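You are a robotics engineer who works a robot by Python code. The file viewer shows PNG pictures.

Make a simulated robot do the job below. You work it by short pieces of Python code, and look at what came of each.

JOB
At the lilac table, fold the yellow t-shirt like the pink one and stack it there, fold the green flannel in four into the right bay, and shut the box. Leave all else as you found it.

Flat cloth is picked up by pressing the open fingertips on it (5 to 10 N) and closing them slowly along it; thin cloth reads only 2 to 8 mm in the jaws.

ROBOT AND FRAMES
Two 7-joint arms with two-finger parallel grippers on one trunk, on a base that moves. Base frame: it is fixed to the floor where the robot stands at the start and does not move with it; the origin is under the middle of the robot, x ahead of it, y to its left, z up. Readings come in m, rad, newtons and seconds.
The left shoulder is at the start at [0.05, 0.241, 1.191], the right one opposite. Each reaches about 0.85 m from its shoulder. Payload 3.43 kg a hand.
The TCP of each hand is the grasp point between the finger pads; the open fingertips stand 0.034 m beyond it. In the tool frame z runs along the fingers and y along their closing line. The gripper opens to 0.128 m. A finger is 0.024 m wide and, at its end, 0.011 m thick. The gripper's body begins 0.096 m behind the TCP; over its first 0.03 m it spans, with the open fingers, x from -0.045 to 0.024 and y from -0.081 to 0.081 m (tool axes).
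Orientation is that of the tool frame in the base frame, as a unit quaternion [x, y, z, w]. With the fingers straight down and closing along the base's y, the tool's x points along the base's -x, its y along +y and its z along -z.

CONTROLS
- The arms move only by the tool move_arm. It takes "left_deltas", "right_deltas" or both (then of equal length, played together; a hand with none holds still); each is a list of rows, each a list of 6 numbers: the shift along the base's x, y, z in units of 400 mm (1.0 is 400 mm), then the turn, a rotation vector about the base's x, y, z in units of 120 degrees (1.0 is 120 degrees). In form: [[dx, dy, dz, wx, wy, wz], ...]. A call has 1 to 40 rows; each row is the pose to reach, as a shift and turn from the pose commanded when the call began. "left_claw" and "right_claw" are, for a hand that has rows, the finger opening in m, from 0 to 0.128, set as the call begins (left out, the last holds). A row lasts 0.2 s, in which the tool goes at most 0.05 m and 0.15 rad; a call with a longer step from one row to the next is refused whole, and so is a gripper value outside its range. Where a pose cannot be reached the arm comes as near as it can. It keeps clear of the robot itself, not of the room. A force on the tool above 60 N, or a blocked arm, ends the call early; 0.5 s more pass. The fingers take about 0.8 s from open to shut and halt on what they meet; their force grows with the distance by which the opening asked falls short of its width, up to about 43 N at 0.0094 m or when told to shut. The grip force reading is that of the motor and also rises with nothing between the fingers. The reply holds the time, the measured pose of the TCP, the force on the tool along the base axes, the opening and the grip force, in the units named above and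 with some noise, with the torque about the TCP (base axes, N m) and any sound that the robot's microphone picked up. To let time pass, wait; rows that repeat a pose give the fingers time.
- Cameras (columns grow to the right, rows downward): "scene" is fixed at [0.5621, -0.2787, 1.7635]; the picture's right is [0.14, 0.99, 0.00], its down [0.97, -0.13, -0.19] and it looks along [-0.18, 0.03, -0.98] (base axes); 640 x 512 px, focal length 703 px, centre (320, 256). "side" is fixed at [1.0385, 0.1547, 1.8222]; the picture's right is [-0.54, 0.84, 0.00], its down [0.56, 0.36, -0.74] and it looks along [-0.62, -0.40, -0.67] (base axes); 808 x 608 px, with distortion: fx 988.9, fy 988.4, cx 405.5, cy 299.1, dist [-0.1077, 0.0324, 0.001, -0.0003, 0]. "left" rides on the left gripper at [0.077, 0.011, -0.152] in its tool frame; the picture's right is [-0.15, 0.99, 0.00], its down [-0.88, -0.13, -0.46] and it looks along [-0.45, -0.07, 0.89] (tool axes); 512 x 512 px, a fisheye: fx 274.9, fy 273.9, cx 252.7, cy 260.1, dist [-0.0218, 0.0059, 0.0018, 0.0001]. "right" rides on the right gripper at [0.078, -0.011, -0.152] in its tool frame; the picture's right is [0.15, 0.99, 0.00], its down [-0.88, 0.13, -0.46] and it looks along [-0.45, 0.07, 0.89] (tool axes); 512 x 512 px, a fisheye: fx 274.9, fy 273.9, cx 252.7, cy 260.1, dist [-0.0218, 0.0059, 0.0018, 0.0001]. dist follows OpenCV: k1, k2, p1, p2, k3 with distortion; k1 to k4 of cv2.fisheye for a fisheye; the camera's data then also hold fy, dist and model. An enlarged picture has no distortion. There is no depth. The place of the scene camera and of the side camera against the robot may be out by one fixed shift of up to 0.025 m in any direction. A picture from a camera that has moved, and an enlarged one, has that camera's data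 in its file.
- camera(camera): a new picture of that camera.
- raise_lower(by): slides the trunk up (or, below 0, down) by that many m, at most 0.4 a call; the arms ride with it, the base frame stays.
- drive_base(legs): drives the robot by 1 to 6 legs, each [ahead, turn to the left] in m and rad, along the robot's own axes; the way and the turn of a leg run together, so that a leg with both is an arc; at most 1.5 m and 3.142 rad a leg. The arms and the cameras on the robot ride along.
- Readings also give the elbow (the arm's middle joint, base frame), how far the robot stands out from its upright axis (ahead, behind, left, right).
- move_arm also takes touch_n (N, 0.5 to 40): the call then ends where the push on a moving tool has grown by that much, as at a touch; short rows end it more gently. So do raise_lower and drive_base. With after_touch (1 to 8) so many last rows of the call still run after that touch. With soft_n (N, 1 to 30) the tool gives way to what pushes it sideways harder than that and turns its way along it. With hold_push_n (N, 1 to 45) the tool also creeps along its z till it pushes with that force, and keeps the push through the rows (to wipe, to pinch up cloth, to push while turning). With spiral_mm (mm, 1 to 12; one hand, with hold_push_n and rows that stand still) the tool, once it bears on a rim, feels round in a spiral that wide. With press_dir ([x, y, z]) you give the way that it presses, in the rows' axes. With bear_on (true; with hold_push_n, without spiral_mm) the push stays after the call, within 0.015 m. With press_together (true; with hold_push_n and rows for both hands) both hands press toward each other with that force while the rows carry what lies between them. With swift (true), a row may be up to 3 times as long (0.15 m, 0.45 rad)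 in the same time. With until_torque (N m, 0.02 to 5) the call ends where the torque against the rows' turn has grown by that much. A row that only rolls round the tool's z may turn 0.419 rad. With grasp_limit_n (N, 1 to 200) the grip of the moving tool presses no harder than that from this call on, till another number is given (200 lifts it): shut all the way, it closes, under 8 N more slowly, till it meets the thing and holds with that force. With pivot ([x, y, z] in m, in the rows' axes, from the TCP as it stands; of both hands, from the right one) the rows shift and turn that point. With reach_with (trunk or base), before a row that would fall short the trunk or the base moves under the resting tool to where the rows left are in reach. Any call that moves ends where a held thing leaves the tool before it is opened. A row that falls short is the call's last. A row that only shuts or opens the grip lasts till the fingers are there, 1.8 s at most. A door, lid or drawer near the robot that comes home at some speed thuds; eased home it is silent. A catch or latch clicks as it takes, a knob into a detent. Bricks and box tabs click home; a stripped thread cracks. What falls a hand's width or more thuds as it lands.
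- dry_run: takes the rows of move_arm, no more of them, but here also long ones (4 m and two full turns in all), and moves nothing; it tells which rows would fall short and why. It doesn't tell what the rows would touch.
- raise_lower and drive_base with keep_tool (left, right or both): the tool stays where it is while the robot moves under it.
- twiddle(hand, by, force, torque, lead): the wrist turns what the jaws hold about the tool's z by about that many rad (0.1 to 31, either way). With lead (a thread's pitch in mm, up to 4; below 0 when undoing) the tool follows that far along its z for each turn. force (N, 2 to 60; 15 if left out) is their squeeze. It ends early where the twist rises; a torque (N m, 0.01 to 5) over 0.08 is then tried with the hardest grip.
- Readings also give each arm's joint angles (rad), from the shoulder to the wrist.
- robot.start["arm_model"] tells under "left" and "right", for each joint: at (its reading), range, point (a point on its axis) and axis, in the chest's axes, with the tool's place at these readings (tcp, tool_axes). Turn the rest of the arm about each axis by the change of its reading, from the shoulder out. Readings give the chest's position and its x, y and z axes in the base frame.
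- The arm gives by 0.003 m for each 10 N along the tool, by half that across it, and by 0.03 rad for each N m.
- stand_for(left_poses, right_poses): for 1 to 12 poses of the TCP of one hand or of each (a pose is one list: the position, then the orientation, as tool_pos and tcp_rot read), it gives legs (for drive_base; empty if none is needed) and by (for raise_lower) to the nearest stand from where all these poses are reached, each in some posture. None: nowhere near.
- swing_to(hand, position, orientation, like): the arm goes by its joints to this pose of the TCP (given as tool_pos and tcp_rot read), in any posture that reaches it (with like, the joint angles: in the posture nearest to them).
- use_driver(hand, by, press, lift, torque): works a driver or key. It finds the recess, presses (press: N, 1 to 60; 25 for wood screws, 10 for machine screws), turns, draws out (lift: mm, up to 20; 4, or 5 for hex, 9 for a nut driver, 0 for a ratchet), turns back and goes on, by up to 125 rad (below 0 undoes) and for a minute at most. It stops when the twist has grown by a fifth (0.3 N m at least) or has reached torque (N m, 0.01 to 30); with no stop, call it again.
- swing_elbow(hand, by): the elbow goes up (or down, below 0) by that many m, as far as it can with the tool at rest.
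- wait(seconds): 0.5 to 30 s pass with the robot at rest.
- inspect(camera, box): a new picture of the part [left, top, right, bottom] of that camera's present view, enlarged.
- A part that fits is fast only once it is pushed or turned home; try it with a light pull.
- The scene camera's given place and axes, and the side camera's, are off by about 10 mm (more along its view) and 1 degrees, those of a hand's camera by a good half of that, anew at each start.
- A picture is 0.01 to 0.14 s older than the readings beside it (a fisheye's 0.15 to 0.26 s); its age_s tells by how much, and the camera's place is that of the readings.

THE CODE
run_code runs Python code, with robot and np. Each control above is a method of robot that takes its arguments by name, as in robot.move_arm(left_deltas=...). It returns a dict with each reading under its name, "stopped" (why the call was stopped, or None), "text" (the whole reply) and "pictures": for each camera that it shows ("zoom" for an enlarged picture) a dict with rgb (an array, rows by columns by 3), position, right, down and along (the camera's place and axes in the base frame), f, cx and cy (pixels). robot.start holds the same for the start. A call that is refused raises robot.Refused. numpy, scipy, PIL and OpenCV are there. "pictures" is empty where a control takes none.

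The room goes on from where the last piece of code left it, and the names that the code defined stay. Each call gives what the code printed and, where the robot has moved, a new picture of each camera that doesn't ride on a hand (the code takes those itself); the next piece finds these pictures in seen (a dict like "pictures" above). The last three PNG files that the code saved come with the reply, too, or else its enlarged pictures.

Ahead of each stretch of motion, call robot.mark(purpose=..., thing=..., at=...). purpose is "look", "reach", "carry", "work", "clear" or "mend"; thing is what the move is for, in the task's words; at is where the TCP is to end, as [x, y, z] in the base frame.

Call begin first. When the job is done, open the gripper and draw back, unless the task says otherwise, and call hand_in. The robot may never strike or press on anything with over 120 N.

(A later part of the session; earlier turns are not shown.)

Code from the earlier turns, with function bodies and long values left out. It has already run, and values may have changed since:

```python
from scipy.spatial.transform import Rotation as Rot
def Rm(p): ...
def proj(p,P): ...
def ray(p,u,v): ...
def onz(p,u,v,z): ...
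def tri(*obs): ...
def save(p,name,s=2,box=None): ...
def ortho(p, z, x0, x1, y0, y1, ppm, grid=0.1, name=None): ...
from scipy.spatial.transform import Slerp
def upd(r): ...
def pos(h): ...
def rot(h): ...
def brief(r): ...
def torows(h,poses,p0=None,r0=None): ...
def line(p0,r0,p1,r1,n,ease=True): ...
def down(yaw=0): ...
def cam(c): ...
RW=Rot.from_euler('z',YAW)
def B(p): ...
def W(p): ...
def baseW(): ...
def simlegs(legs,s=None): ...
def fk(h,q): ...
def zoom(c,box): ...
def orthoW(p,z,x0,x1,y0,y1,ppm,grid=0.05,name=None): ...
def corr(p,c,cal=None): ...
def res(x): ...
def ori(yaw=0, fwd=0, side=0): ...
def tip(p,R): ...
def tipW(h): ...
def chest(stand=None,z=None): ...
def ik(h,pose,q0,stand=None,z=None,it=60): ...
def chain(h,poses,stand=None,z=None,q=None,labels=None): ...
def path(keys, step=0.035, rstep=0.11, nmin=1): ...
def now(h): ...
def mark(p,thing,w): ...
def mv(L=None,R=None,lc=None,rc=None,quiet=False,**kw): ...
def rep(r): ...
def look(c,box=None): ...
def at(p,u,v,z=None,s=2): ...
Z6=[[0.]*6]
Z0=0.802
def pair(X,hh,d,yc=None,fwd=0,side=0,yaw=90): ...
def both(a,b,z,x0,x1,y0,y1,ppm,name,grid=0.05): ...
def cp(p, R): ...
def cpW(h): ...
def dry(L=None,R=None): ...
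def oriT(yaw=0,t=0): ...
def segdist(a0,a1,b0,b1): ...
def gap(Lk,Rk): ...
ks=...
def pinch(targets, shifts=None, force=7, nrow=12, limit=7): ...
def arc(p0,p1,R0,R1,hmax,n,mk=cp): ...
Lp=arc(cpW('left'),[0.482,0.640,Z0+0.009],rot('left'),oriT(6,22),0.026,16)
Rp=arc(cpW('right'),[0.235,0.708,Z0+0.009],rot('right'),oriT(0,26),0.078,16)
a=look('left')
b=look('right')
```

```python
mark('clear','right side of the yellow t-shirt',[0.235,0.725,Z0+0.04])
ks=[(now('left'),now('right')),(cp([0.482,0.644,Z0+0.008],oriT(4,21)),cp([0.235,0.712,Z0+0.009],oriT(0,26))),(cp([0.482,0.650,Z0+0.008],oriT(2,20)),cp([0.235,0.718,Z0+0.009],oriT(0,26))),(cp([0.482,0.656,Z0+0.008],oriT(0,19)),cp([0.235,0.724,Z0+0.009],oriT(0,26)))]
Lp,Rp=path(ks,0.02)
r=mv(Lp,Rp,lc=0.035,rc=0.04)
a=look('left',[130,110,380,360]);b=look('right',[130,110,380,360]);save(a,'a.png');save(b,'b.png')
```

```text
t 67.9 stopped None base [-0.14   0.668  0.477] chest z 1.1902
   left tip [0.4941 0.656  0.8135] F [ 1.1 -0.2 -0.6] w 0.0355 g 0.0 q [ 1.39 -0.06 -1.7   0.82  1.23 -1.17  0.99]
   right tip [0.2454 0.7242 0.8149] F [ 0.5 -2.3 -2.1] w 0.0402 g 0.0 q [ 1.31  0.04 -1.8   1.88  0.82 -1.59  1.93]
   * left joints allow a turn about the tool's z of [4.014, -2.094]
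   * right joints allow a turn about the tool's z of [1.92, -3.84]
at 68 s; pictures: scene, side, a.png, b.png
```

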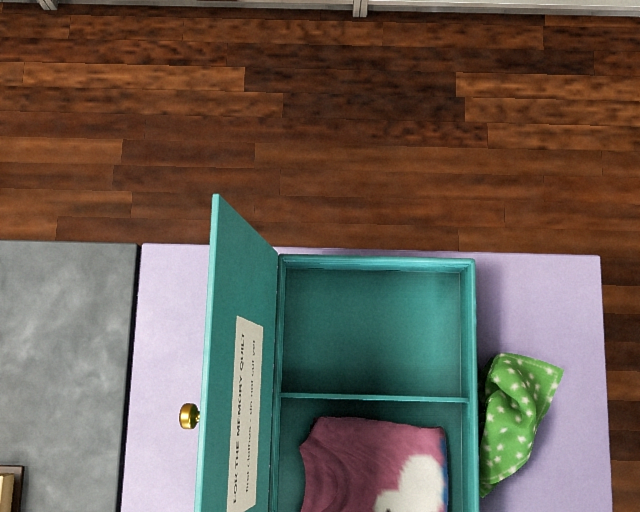

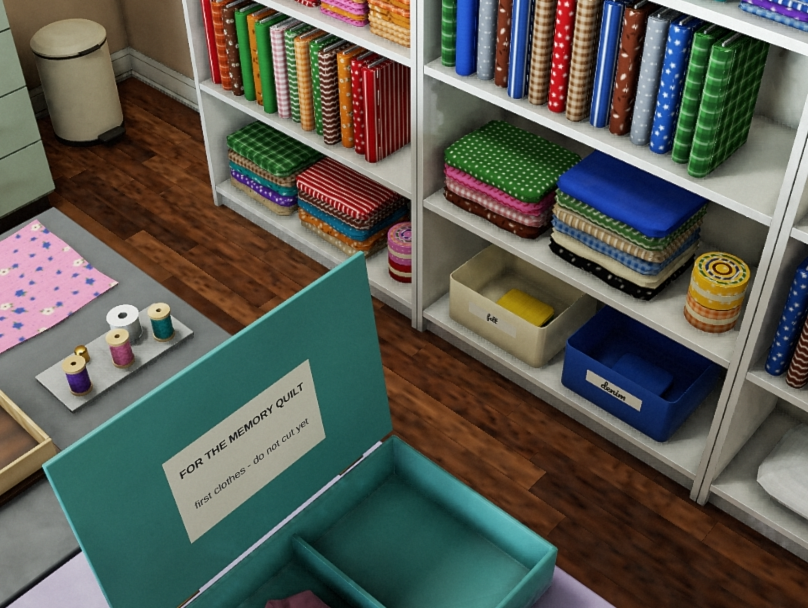

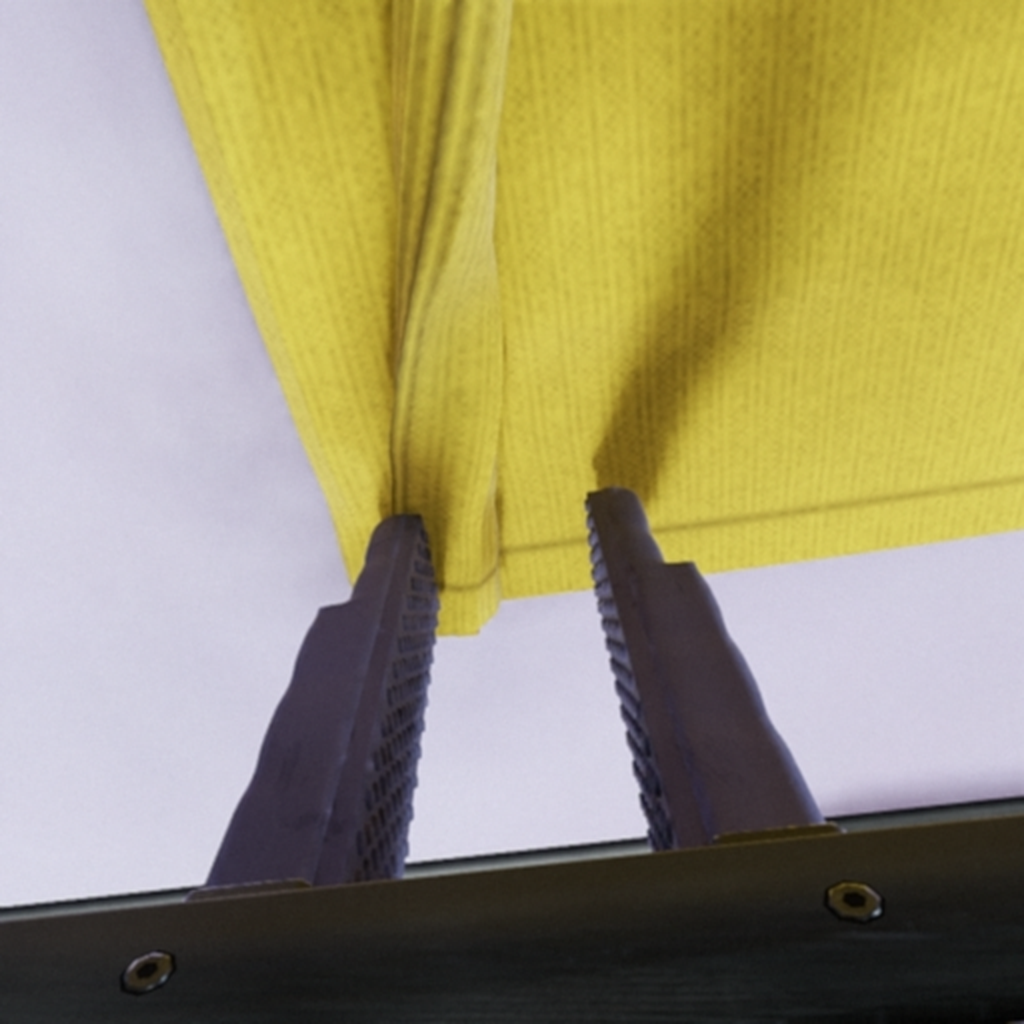

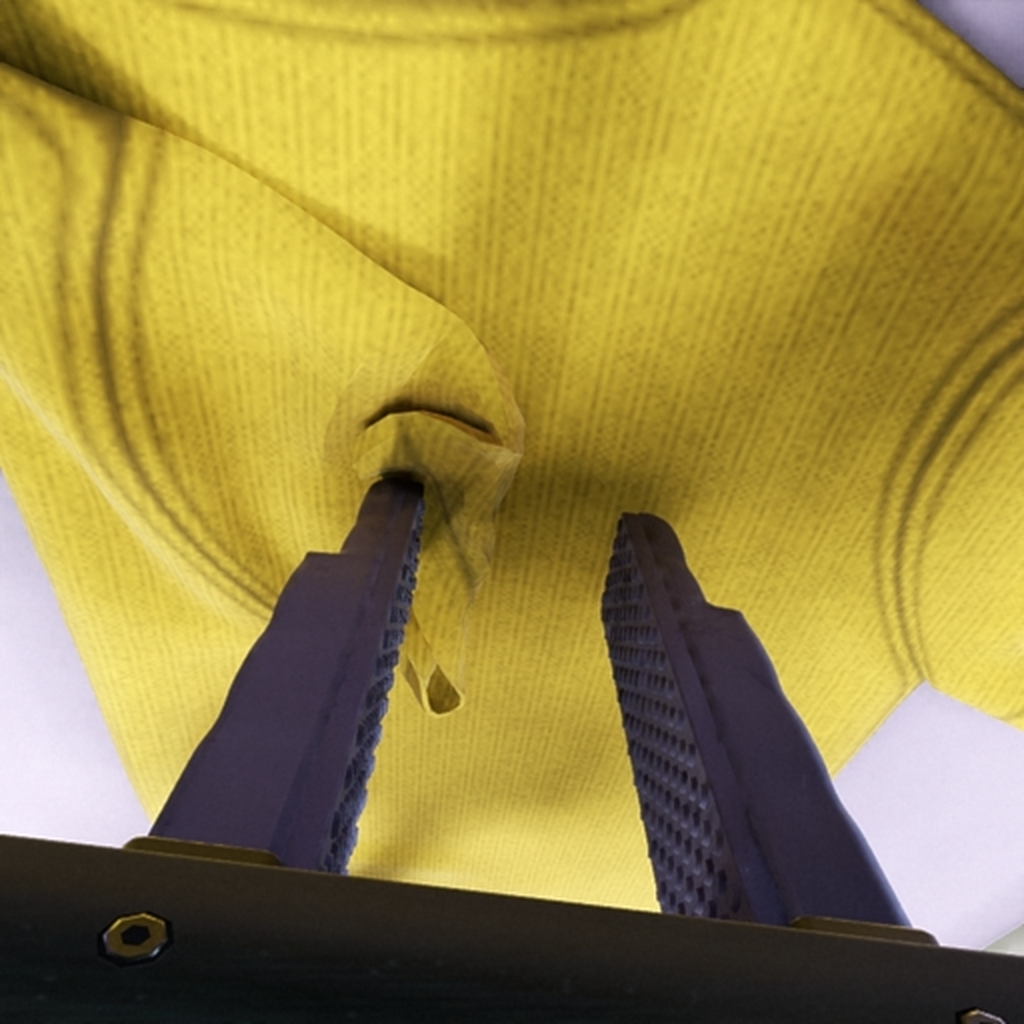

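```python
mark('work','right side of the yellow t-shirt: brush flat',[0.235,0.775,Z0+0.04])
ks=[(now('left'),now('right')),(cp([0.482,0.660,Z0+0.0055],oriT(0,19)),cp([0.235,0.728,Z0+0.006],oriT(0,26))),(cp([0.482,0.692,Z0+0.0055],oriT(0,17)),cp([0.235,0.768,Z0+0.006],oriT(0,26)))]
Lp,Rp=path(ks,0.008)
if dry(Lp,Rp): r=mv(Lp,Rp)
a=look('left');b=look('right');save(a,'a.png');save(b,'b.png');both(a,b,0.803,0.05,0.55,0.48,0.92,1600,'c.png',0.02)
```

```text
dry: every row is in reach
t 69.9 stopped None base [-0.14   0.668  0.477] chest z 1.1903
   left tip [0.4935 0.6921 0.811 ] F [ 0.6 -0.7  0.7] w 0.0355 g 0.0 q [ 1.4   0.03 -1.71  0.88  1.29 -1.17  0.94]
   right tip [0.2463 0.768  0.8136] F [-0.9 -2.3 -0.5] w 0.0402 g 0.6 q [ 1.3  -0.1  -1.79  1.73  0.84 -1.59  1.92]
   * left joints allow a turn about the tool's z of [3.84, -2.094]
   * right joints allow a turn about the tool's z of [1.92, -2.967]
at 70 s; pictures: scene, side, a.png, b.png, c.png
```

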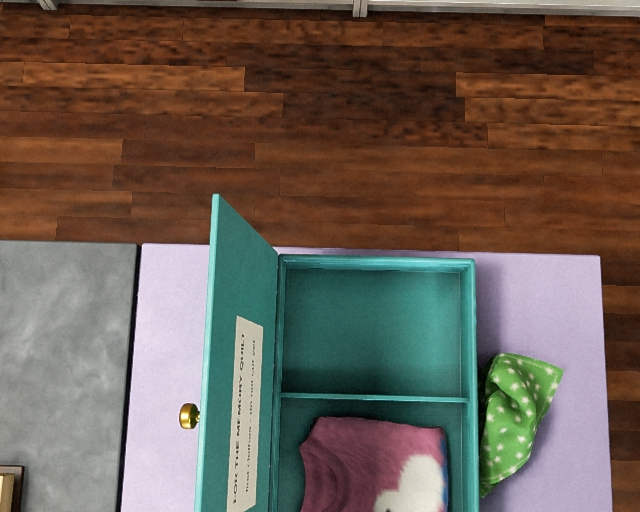

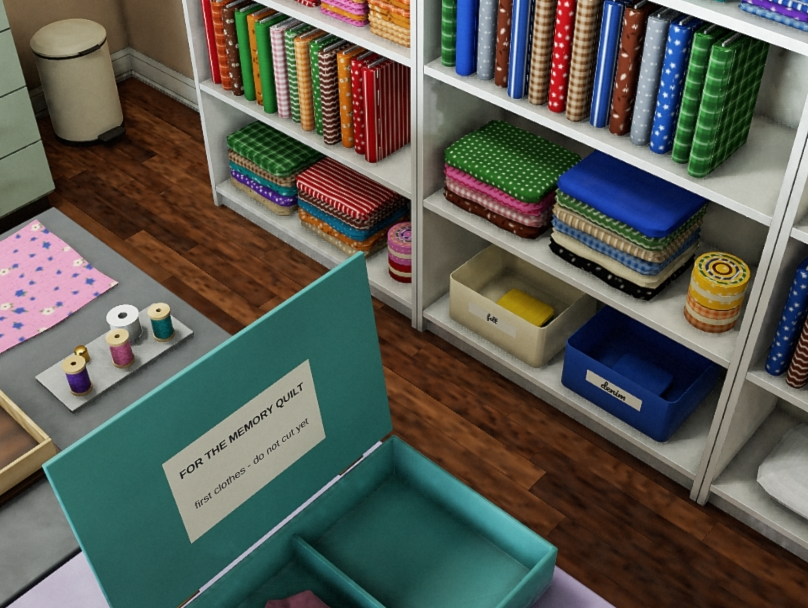

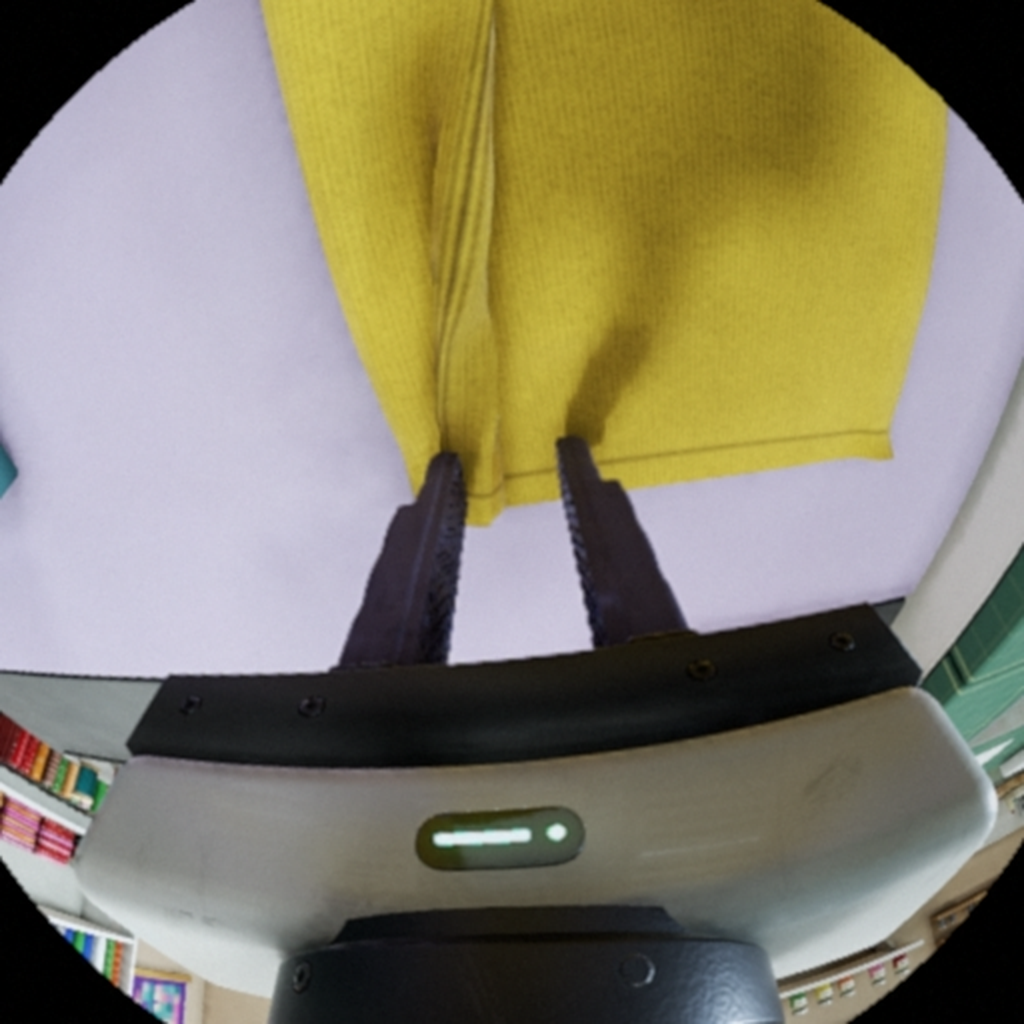

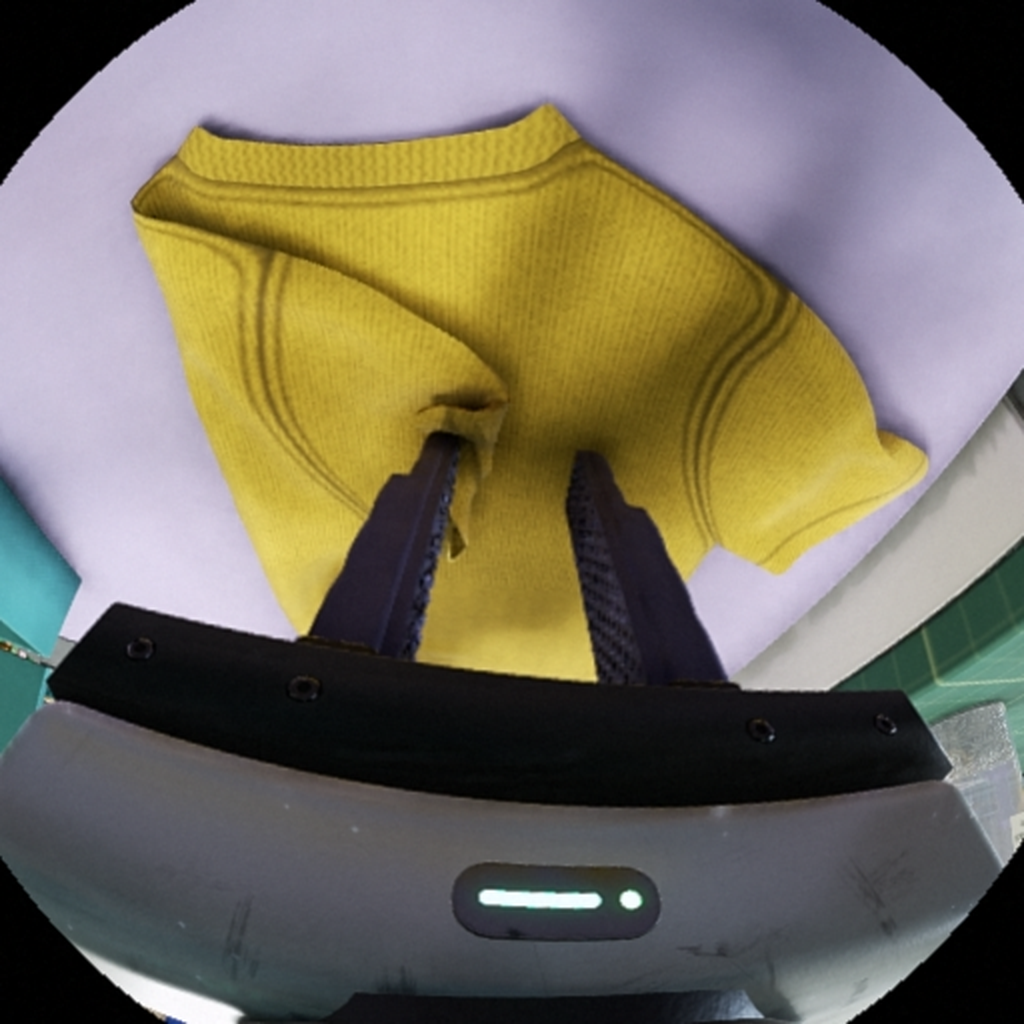

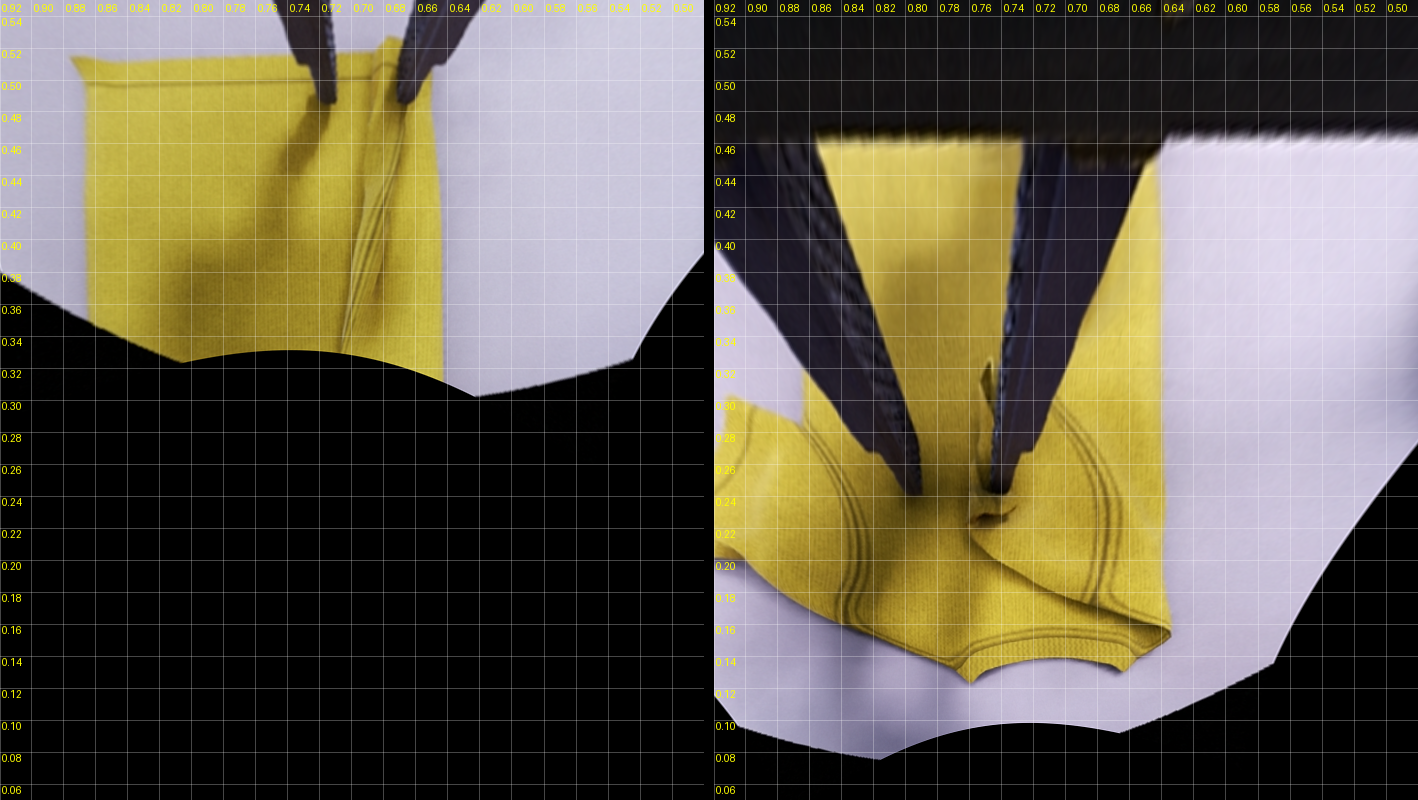

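```python
mark('mend','yellow t-shirt: slide back into reach',[0.215,0.70,Z0+0.04])
Lp=line(*now('left'),*cp([0.462,0.627,Z0+0.005],oriT(0,17)),7);Rp=line(*now('right'),*cp([0.215,0.703,Z0+0.0055],oriT(0,26)),7)
if dry(Lp,Rp): r=mv(Lp,Rp)
a=look('left');b=look('right');both(a,b,0.801,0.05,0.55,0.48,0.92,1600,'c.png',0.02)
mark('clear','yellow t-shirt',[0.215,0.69,Z0+0.10])
Lp,Rp=path([(now('left'),now('right')),(cp([0.462,0.627,Z0+0.025],oriT(0,17)),cp([0.215,0.703,Z0+0.025],oriT(0,26))),(cp([0.46,0.68,Z0+0.10],oriT(-3,18)),cp([0.215,0.66,Z0+0.09],oriT(0,22))),(cp([0.44,0.80,Z0+0.17],oriT(-5,16)),cp([0.27,0.56,Z0+0.15],oriT(5,18)))],0.035)
if dry(Lp,Rp): r=mv(Lp,Rp,lc=0.035,rc=0.035)
a=look('left');b=look('right');save(b,'a.png');both(a,b,0.801,0.05,0.55,0.48,0.92,1600,'b.png',0.02)
```

```text
dry: every row is in reach
t 72.5 stopped None base [-0.14   0.668  0.477] chest z 1.1899
   left tip [0.4726 0.627  0.8104] F [ 1.6 -0.8  0.3] w 0.0355 g 0.0 q [ 1.38 -0.14 -1.7   0.78  1.25 -1.2   1.01]
   right tip [0.226  0.703  0.8125] F [1.3 0.9 0.5] w 0.0402 g 0.1 q [ 1.31  0.08 -1.83  1.99  0.8  -1.62  1.99]
   * left joints allow a turn about the tool's z of [4.014, -2.094]
   * right joints allow a turn about the tool's z of [1.92, -3.665]
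dry: every row is in reach
t 76.9 stopped None base [-0.14   0.668  0.477] chest z 1.1884
   left tip [0.4517 0.7985 0.9752] F [1.9 0.2 0. ] w 0.0355 g 0.0 q [ 1.68  0.48 -1.59  1.44  1.44 -1.44  0.87]
   right tip [0.2815 0.5609 0.9559] F [-0.8 -0.6 -0.6] w 0.0351 g 0.0 q [ 1.56  0.66 -1.47  2.18  1.3  -1.61  1.42]
   * left joints allow a turn about the tool's z of [3.84, -2.094]
   * right joints allow a turn about the tool's z of [1.745, -4.363]
at 77 s; pictures: scene, side, c.png, a.png, b.png
```

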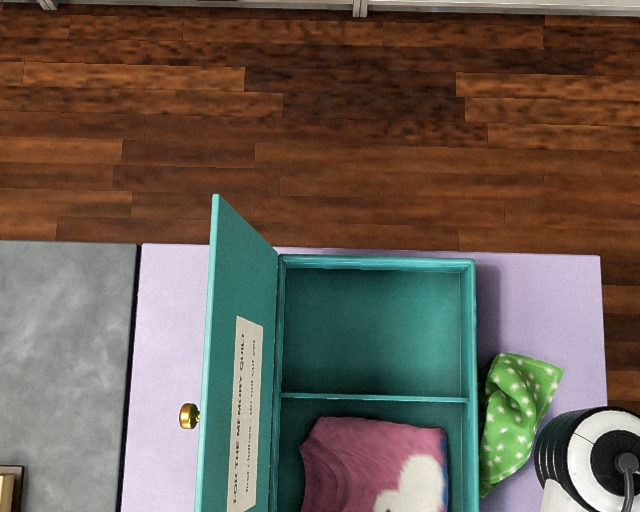

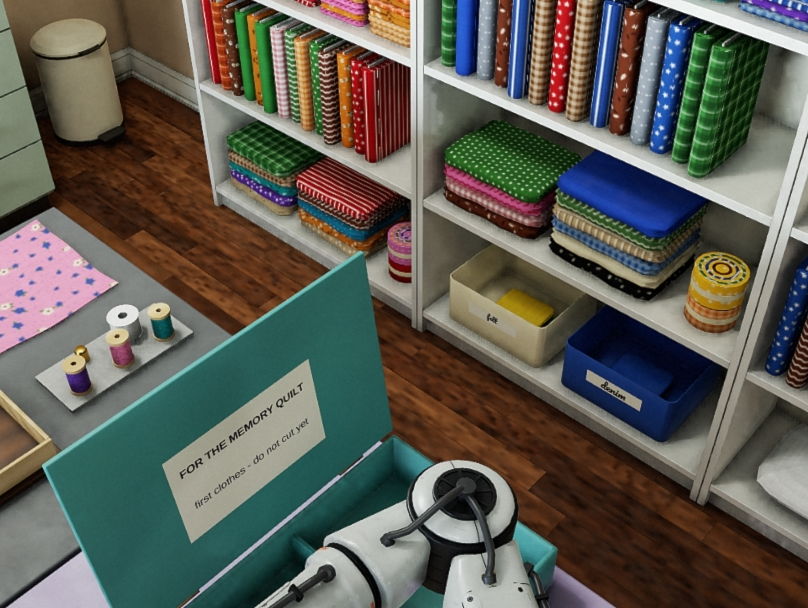

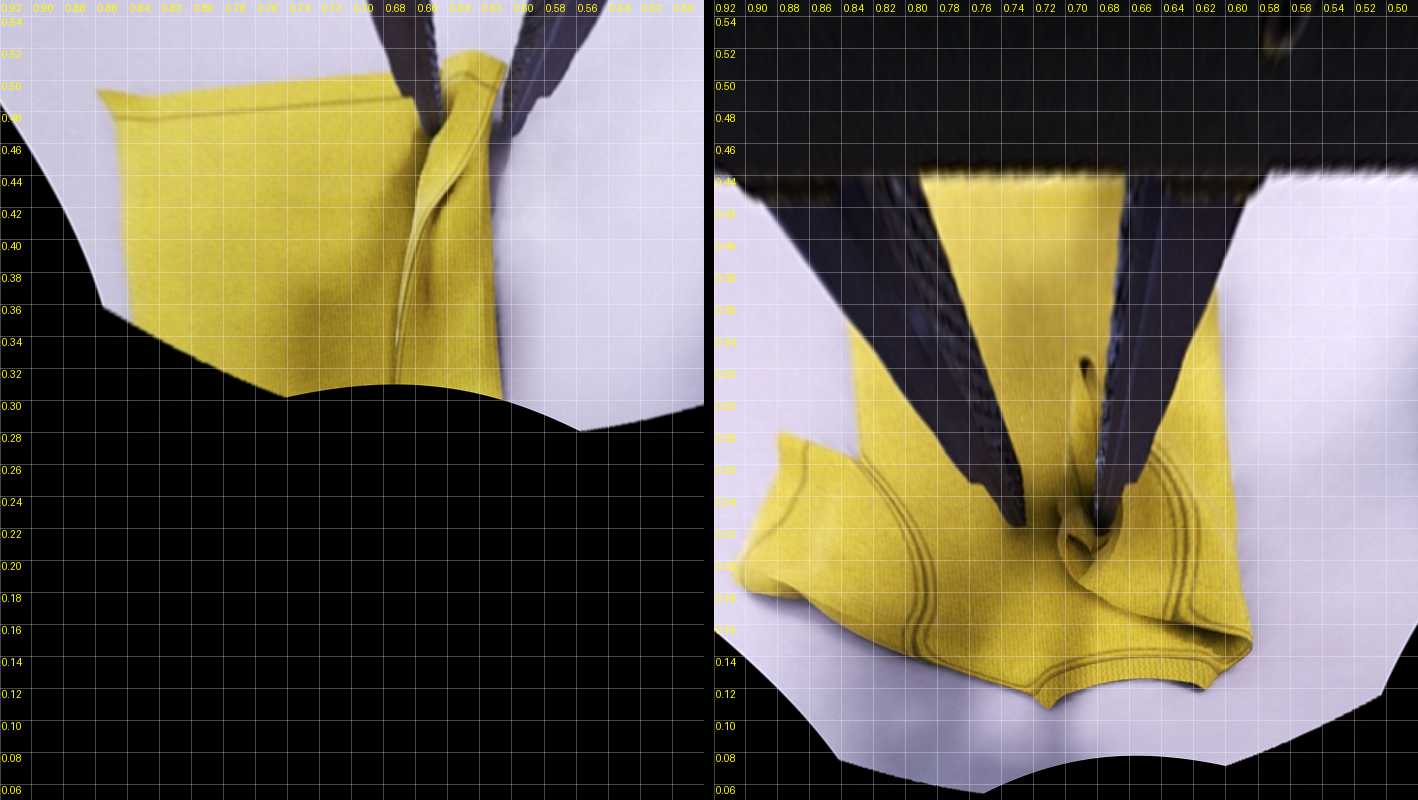

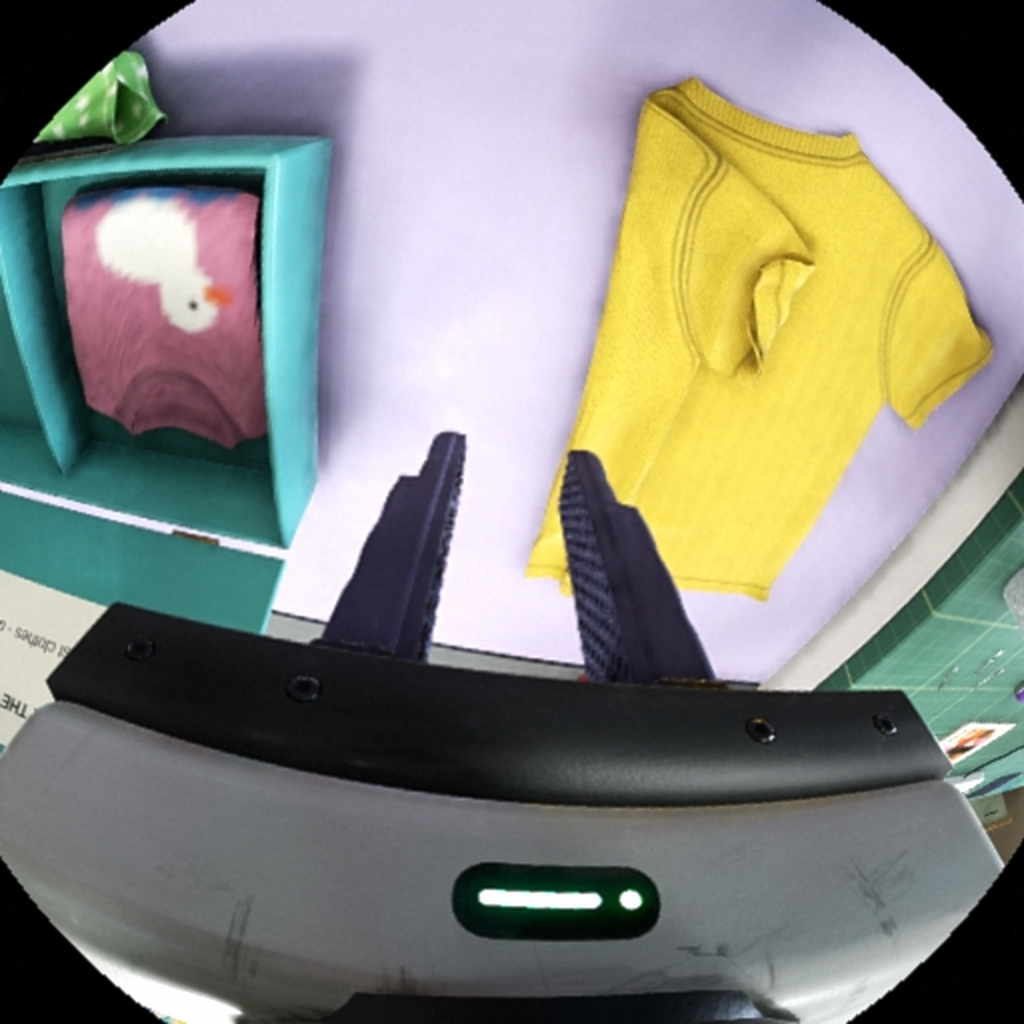

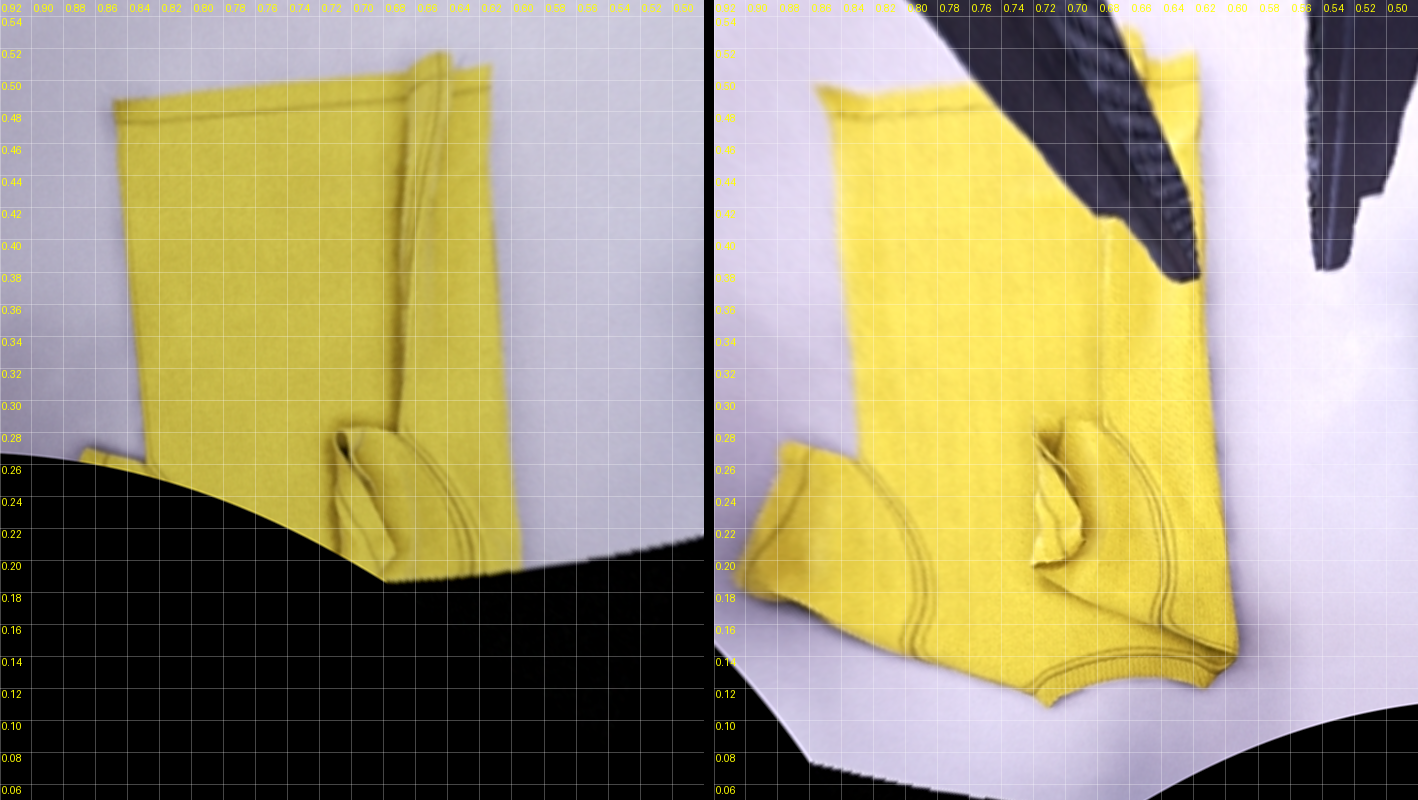

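```python
ks=[(now('left'),now('right')),(cp([0.33,0.875,Z0+0.15],oriT(-10,20)),cp([0.38,0.62,Z0+0.14],oriT(12,20))),(cp([0.215,0.886,Z0+0.085],oriT(-18,24)),cp([0.448,0.77,Z0+0.085],oriT(22,26))),(cp([0.20,0.884,Z0+0.04],oriT(-20,24)),cp([0.452,0.828,Z0+0.04],oriT(25,28)))]
Lp,Rp=path(ks,0.04,0.12);print(gap(Lp[::2],Rp[::2]))
ok=dry(Lp+[cp([0.20,0.884,Z0-0.003],oriT(-20,24))],Rp+[cp([0.452,0.828,Z0-0.003],oriT(25,28))])
if ok:
    mark('reach','left side of the yellow t-shirt',[0.20,0.884,Z0+0.075])
    r=mv(Lp,Rp,lc=0.026,rc=0.026)
    a=look('left',[110,90,400,380]);b=look('right',[110,90,400,380]);save(a,'c.png')
    orthoW(b,0.801,0.38,0.55,0.72,0.92,4500,0.01,'a.png');orthoW(a,0.803,0.10,0.30,0.76,0.96,4500,0.01,'b.png')
```

```text
[np.float64(0.27), np.float64(0.252), np.float64(0.243), np.float64(0.231), np.float64(0.246), np.float64(0.235)]
dry: left hand would fall short: row 9, 10, 11 (row 9: joint 4 at its end (1 is at the shoulder); short by 0.006 m and 0.0 rad; another posture of the arm reaches the last pose; with reach_with the robot looks for a place from which the rows are in reach)
at 77 s; pictures: scene, side
```

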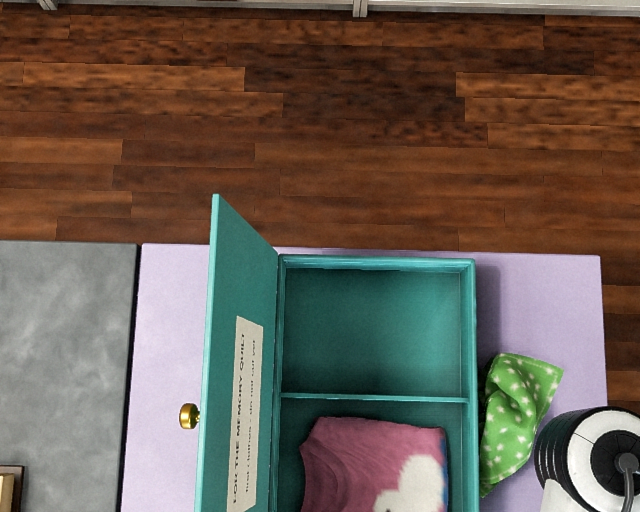

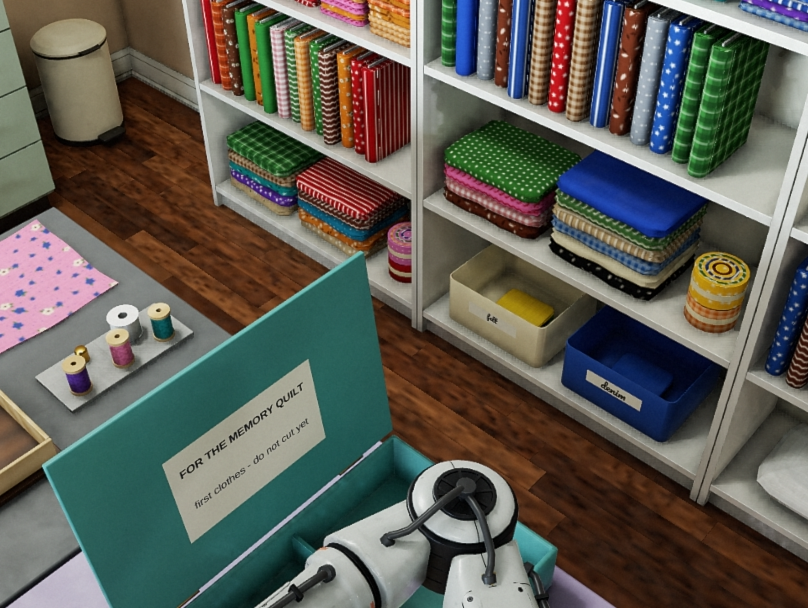

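```python
ks=[(now('left'),now('right')),(cp([0.33,0.875,Z0+0.15],oriT(-10,13)),cp([0.38,0.62,Z0+0.14],oriT(12,20))),(cp([0.215,0.886,Z0+0.085],oriT(-18,10)),cp([0.448,0.77,Z0+0.085],oriT(22,26))),(cp([0.20,0.884,Z0+0.04],oriT(-20,10)),cp([0.452,0.828,Z0+0.04],oriT(25,28)))]
Lp,Rp=path(ks,0.04,0.12);print(gap(Lp[::2],Rp[::2]))
ok=dry(Lp+[cp([0.20,0.884,Z0-0.003],oriT(-20,10))],Rp+[cp([0.452,0.828,Z0-0.003],oriT(25,28))])
if ok:
    mark('reach','left side of the yellow t-shirt',[0.20,0.884,Z0+0.075])
    r=mv(Lp,Rp,lc=0.026,rc=0.026)
    a=look('left',[110,90,400,380]);b=look('right',[110,90,400,380]);save(a,'c.png')
    orthoW(b,0.801,0.38,0.55,0.72,0.92,4500,0.01,'a.png');orthoW(a,0.803,0.10,0.30,0.76,0.96,4500,0.01,'b.png')
```

```text
[np.float64(0.27), np.float64(0.251), np.float64(0.24), np.float64(0.226), np.float64(0.23), np.float64(0.207)]
dry: every row is in reach
t 80.2 stopped None base [-0.14   0.668  0.477] chest z 1.1891
   left tip [0.2115 0.881  0.8444] F [-0.7  0.8  0.6] w 0.0261 g 0.0 q [ 1.46  1.07 -1.77  2.34  1.18 -1.3   0.98]
   right tip [0.461  0.8327 0.848 ] F [ 0.6 -1.6  0.4] w 0.0261 g 0.0 q [ 1.35 -0.23 -1.6   0.87  1.05 -1.09  0.79]
   * left joints allow a turn about the tool's z of [4.014, -2.094]
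   * right joints allow a turn about the tool's z of [2.269, -3.84]
at 80 s; pictures: scene, side, c.png, a.png, b.png
```

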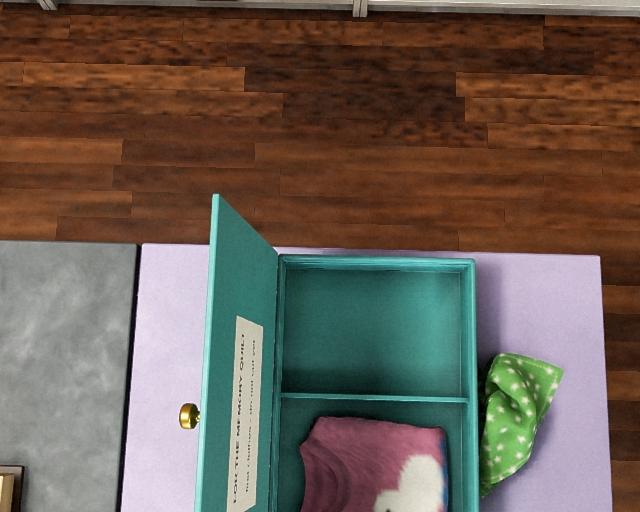

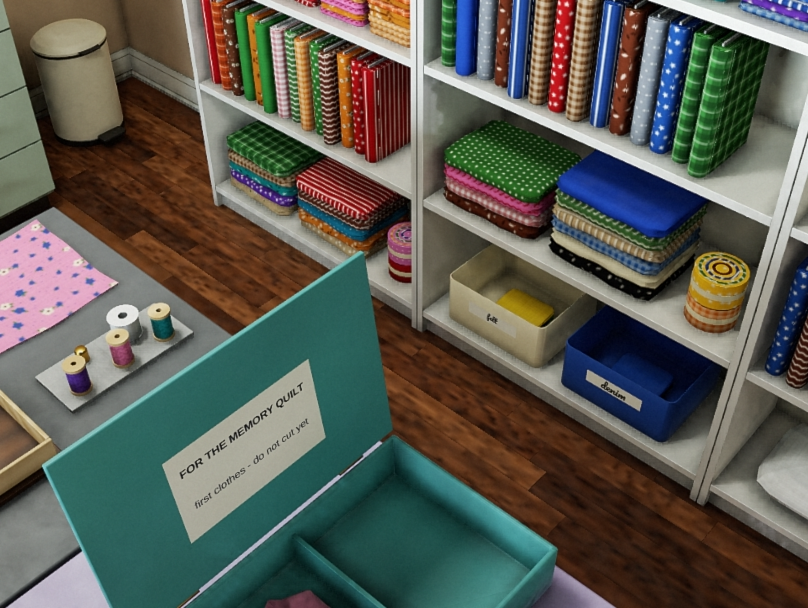

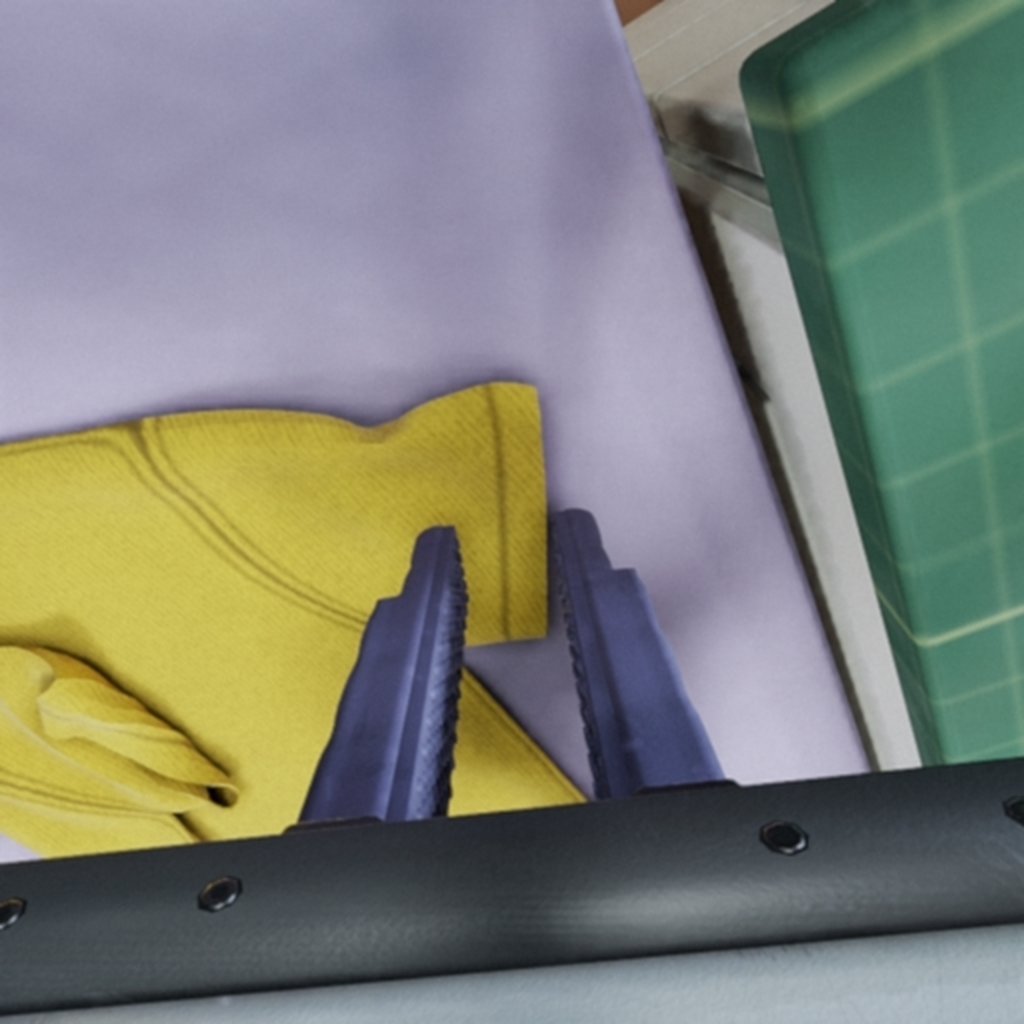

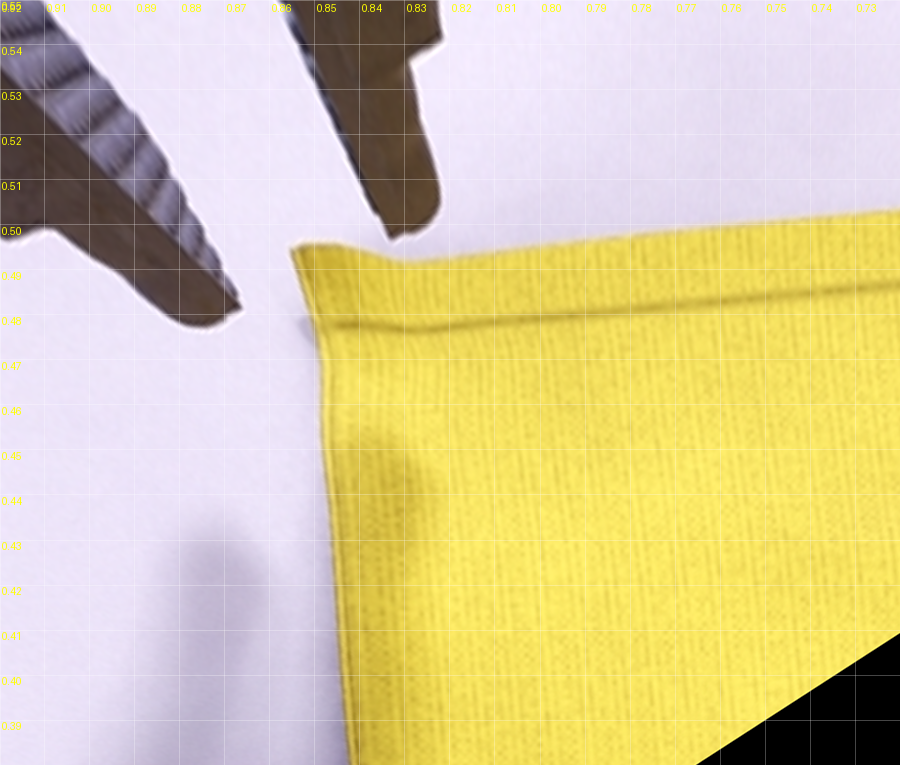

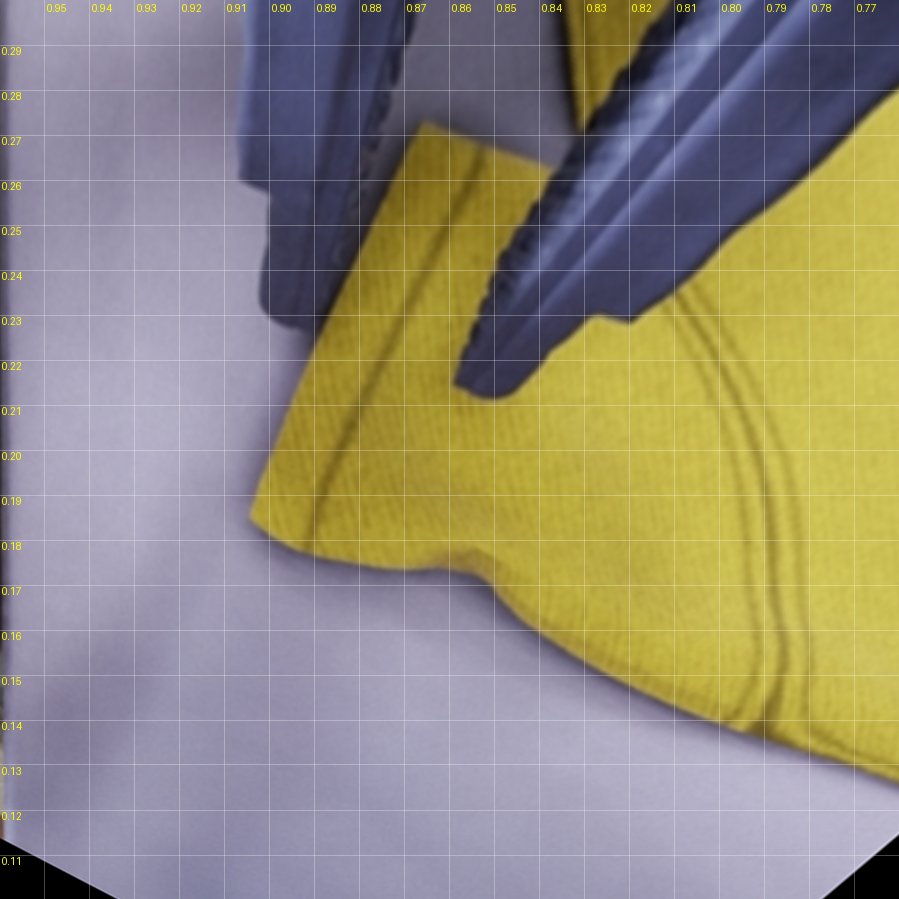

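```python
mark('reach','left side of the yellow t-shirt',[0.205,0.868,Z0+0.035])
r=pinch({'left':cp([0.207,0.8755,Z0+0.002],oriT(-22,10)),'right':cp([0.452,0.829,Z0+0.002],oriT(25,28))},{'left':[-0.003,-0.007,0],'right':[0.004,-0.009,0]},nrow=9)
a=look('left',[150,150,350,350]);b=look('right',[160,150,360,350]);save(a,'a.png');save(b,'b.png')
```

```text
pressed None {'left': (array([0.2064, 0.8752, 0.8016]), [1.02, -0.03, 3.62]), 'right': (array([0.4525, 0.8291, 0.802 ]), [-2.32, 0.61, 5.07])}
t 85.1 stopped None base [-0.14   0.668  0.477] chest z 1.1903
   left tip [0.2146 0.8633 0.8039] F [1.5 1.8 4.6] w 0.0039 g 17.0 q [ 1.36  0.98 -1.81  2.27  1.06 -1.24  1.  ]
   right tip [0.4652 0.8265 0.8077] F [-0.9  0.4  6.4] w 0.0031 g 8.9 q [ 1.28 -0.24 -1.63  0.79  1.04 -0.99  0.74]
   * left joints allow a turn about the tool's z of [4.189, -2.094]
   * right joints allow a turn about the tool's z of [2.269, -3.84]
{'left': array([0.2036, 0.8677, 0.8018]), 'right': array([0.4557, 0.822 , 0.802 ])}
at 87 s; pictures: scene, side, a.png, b.png
```

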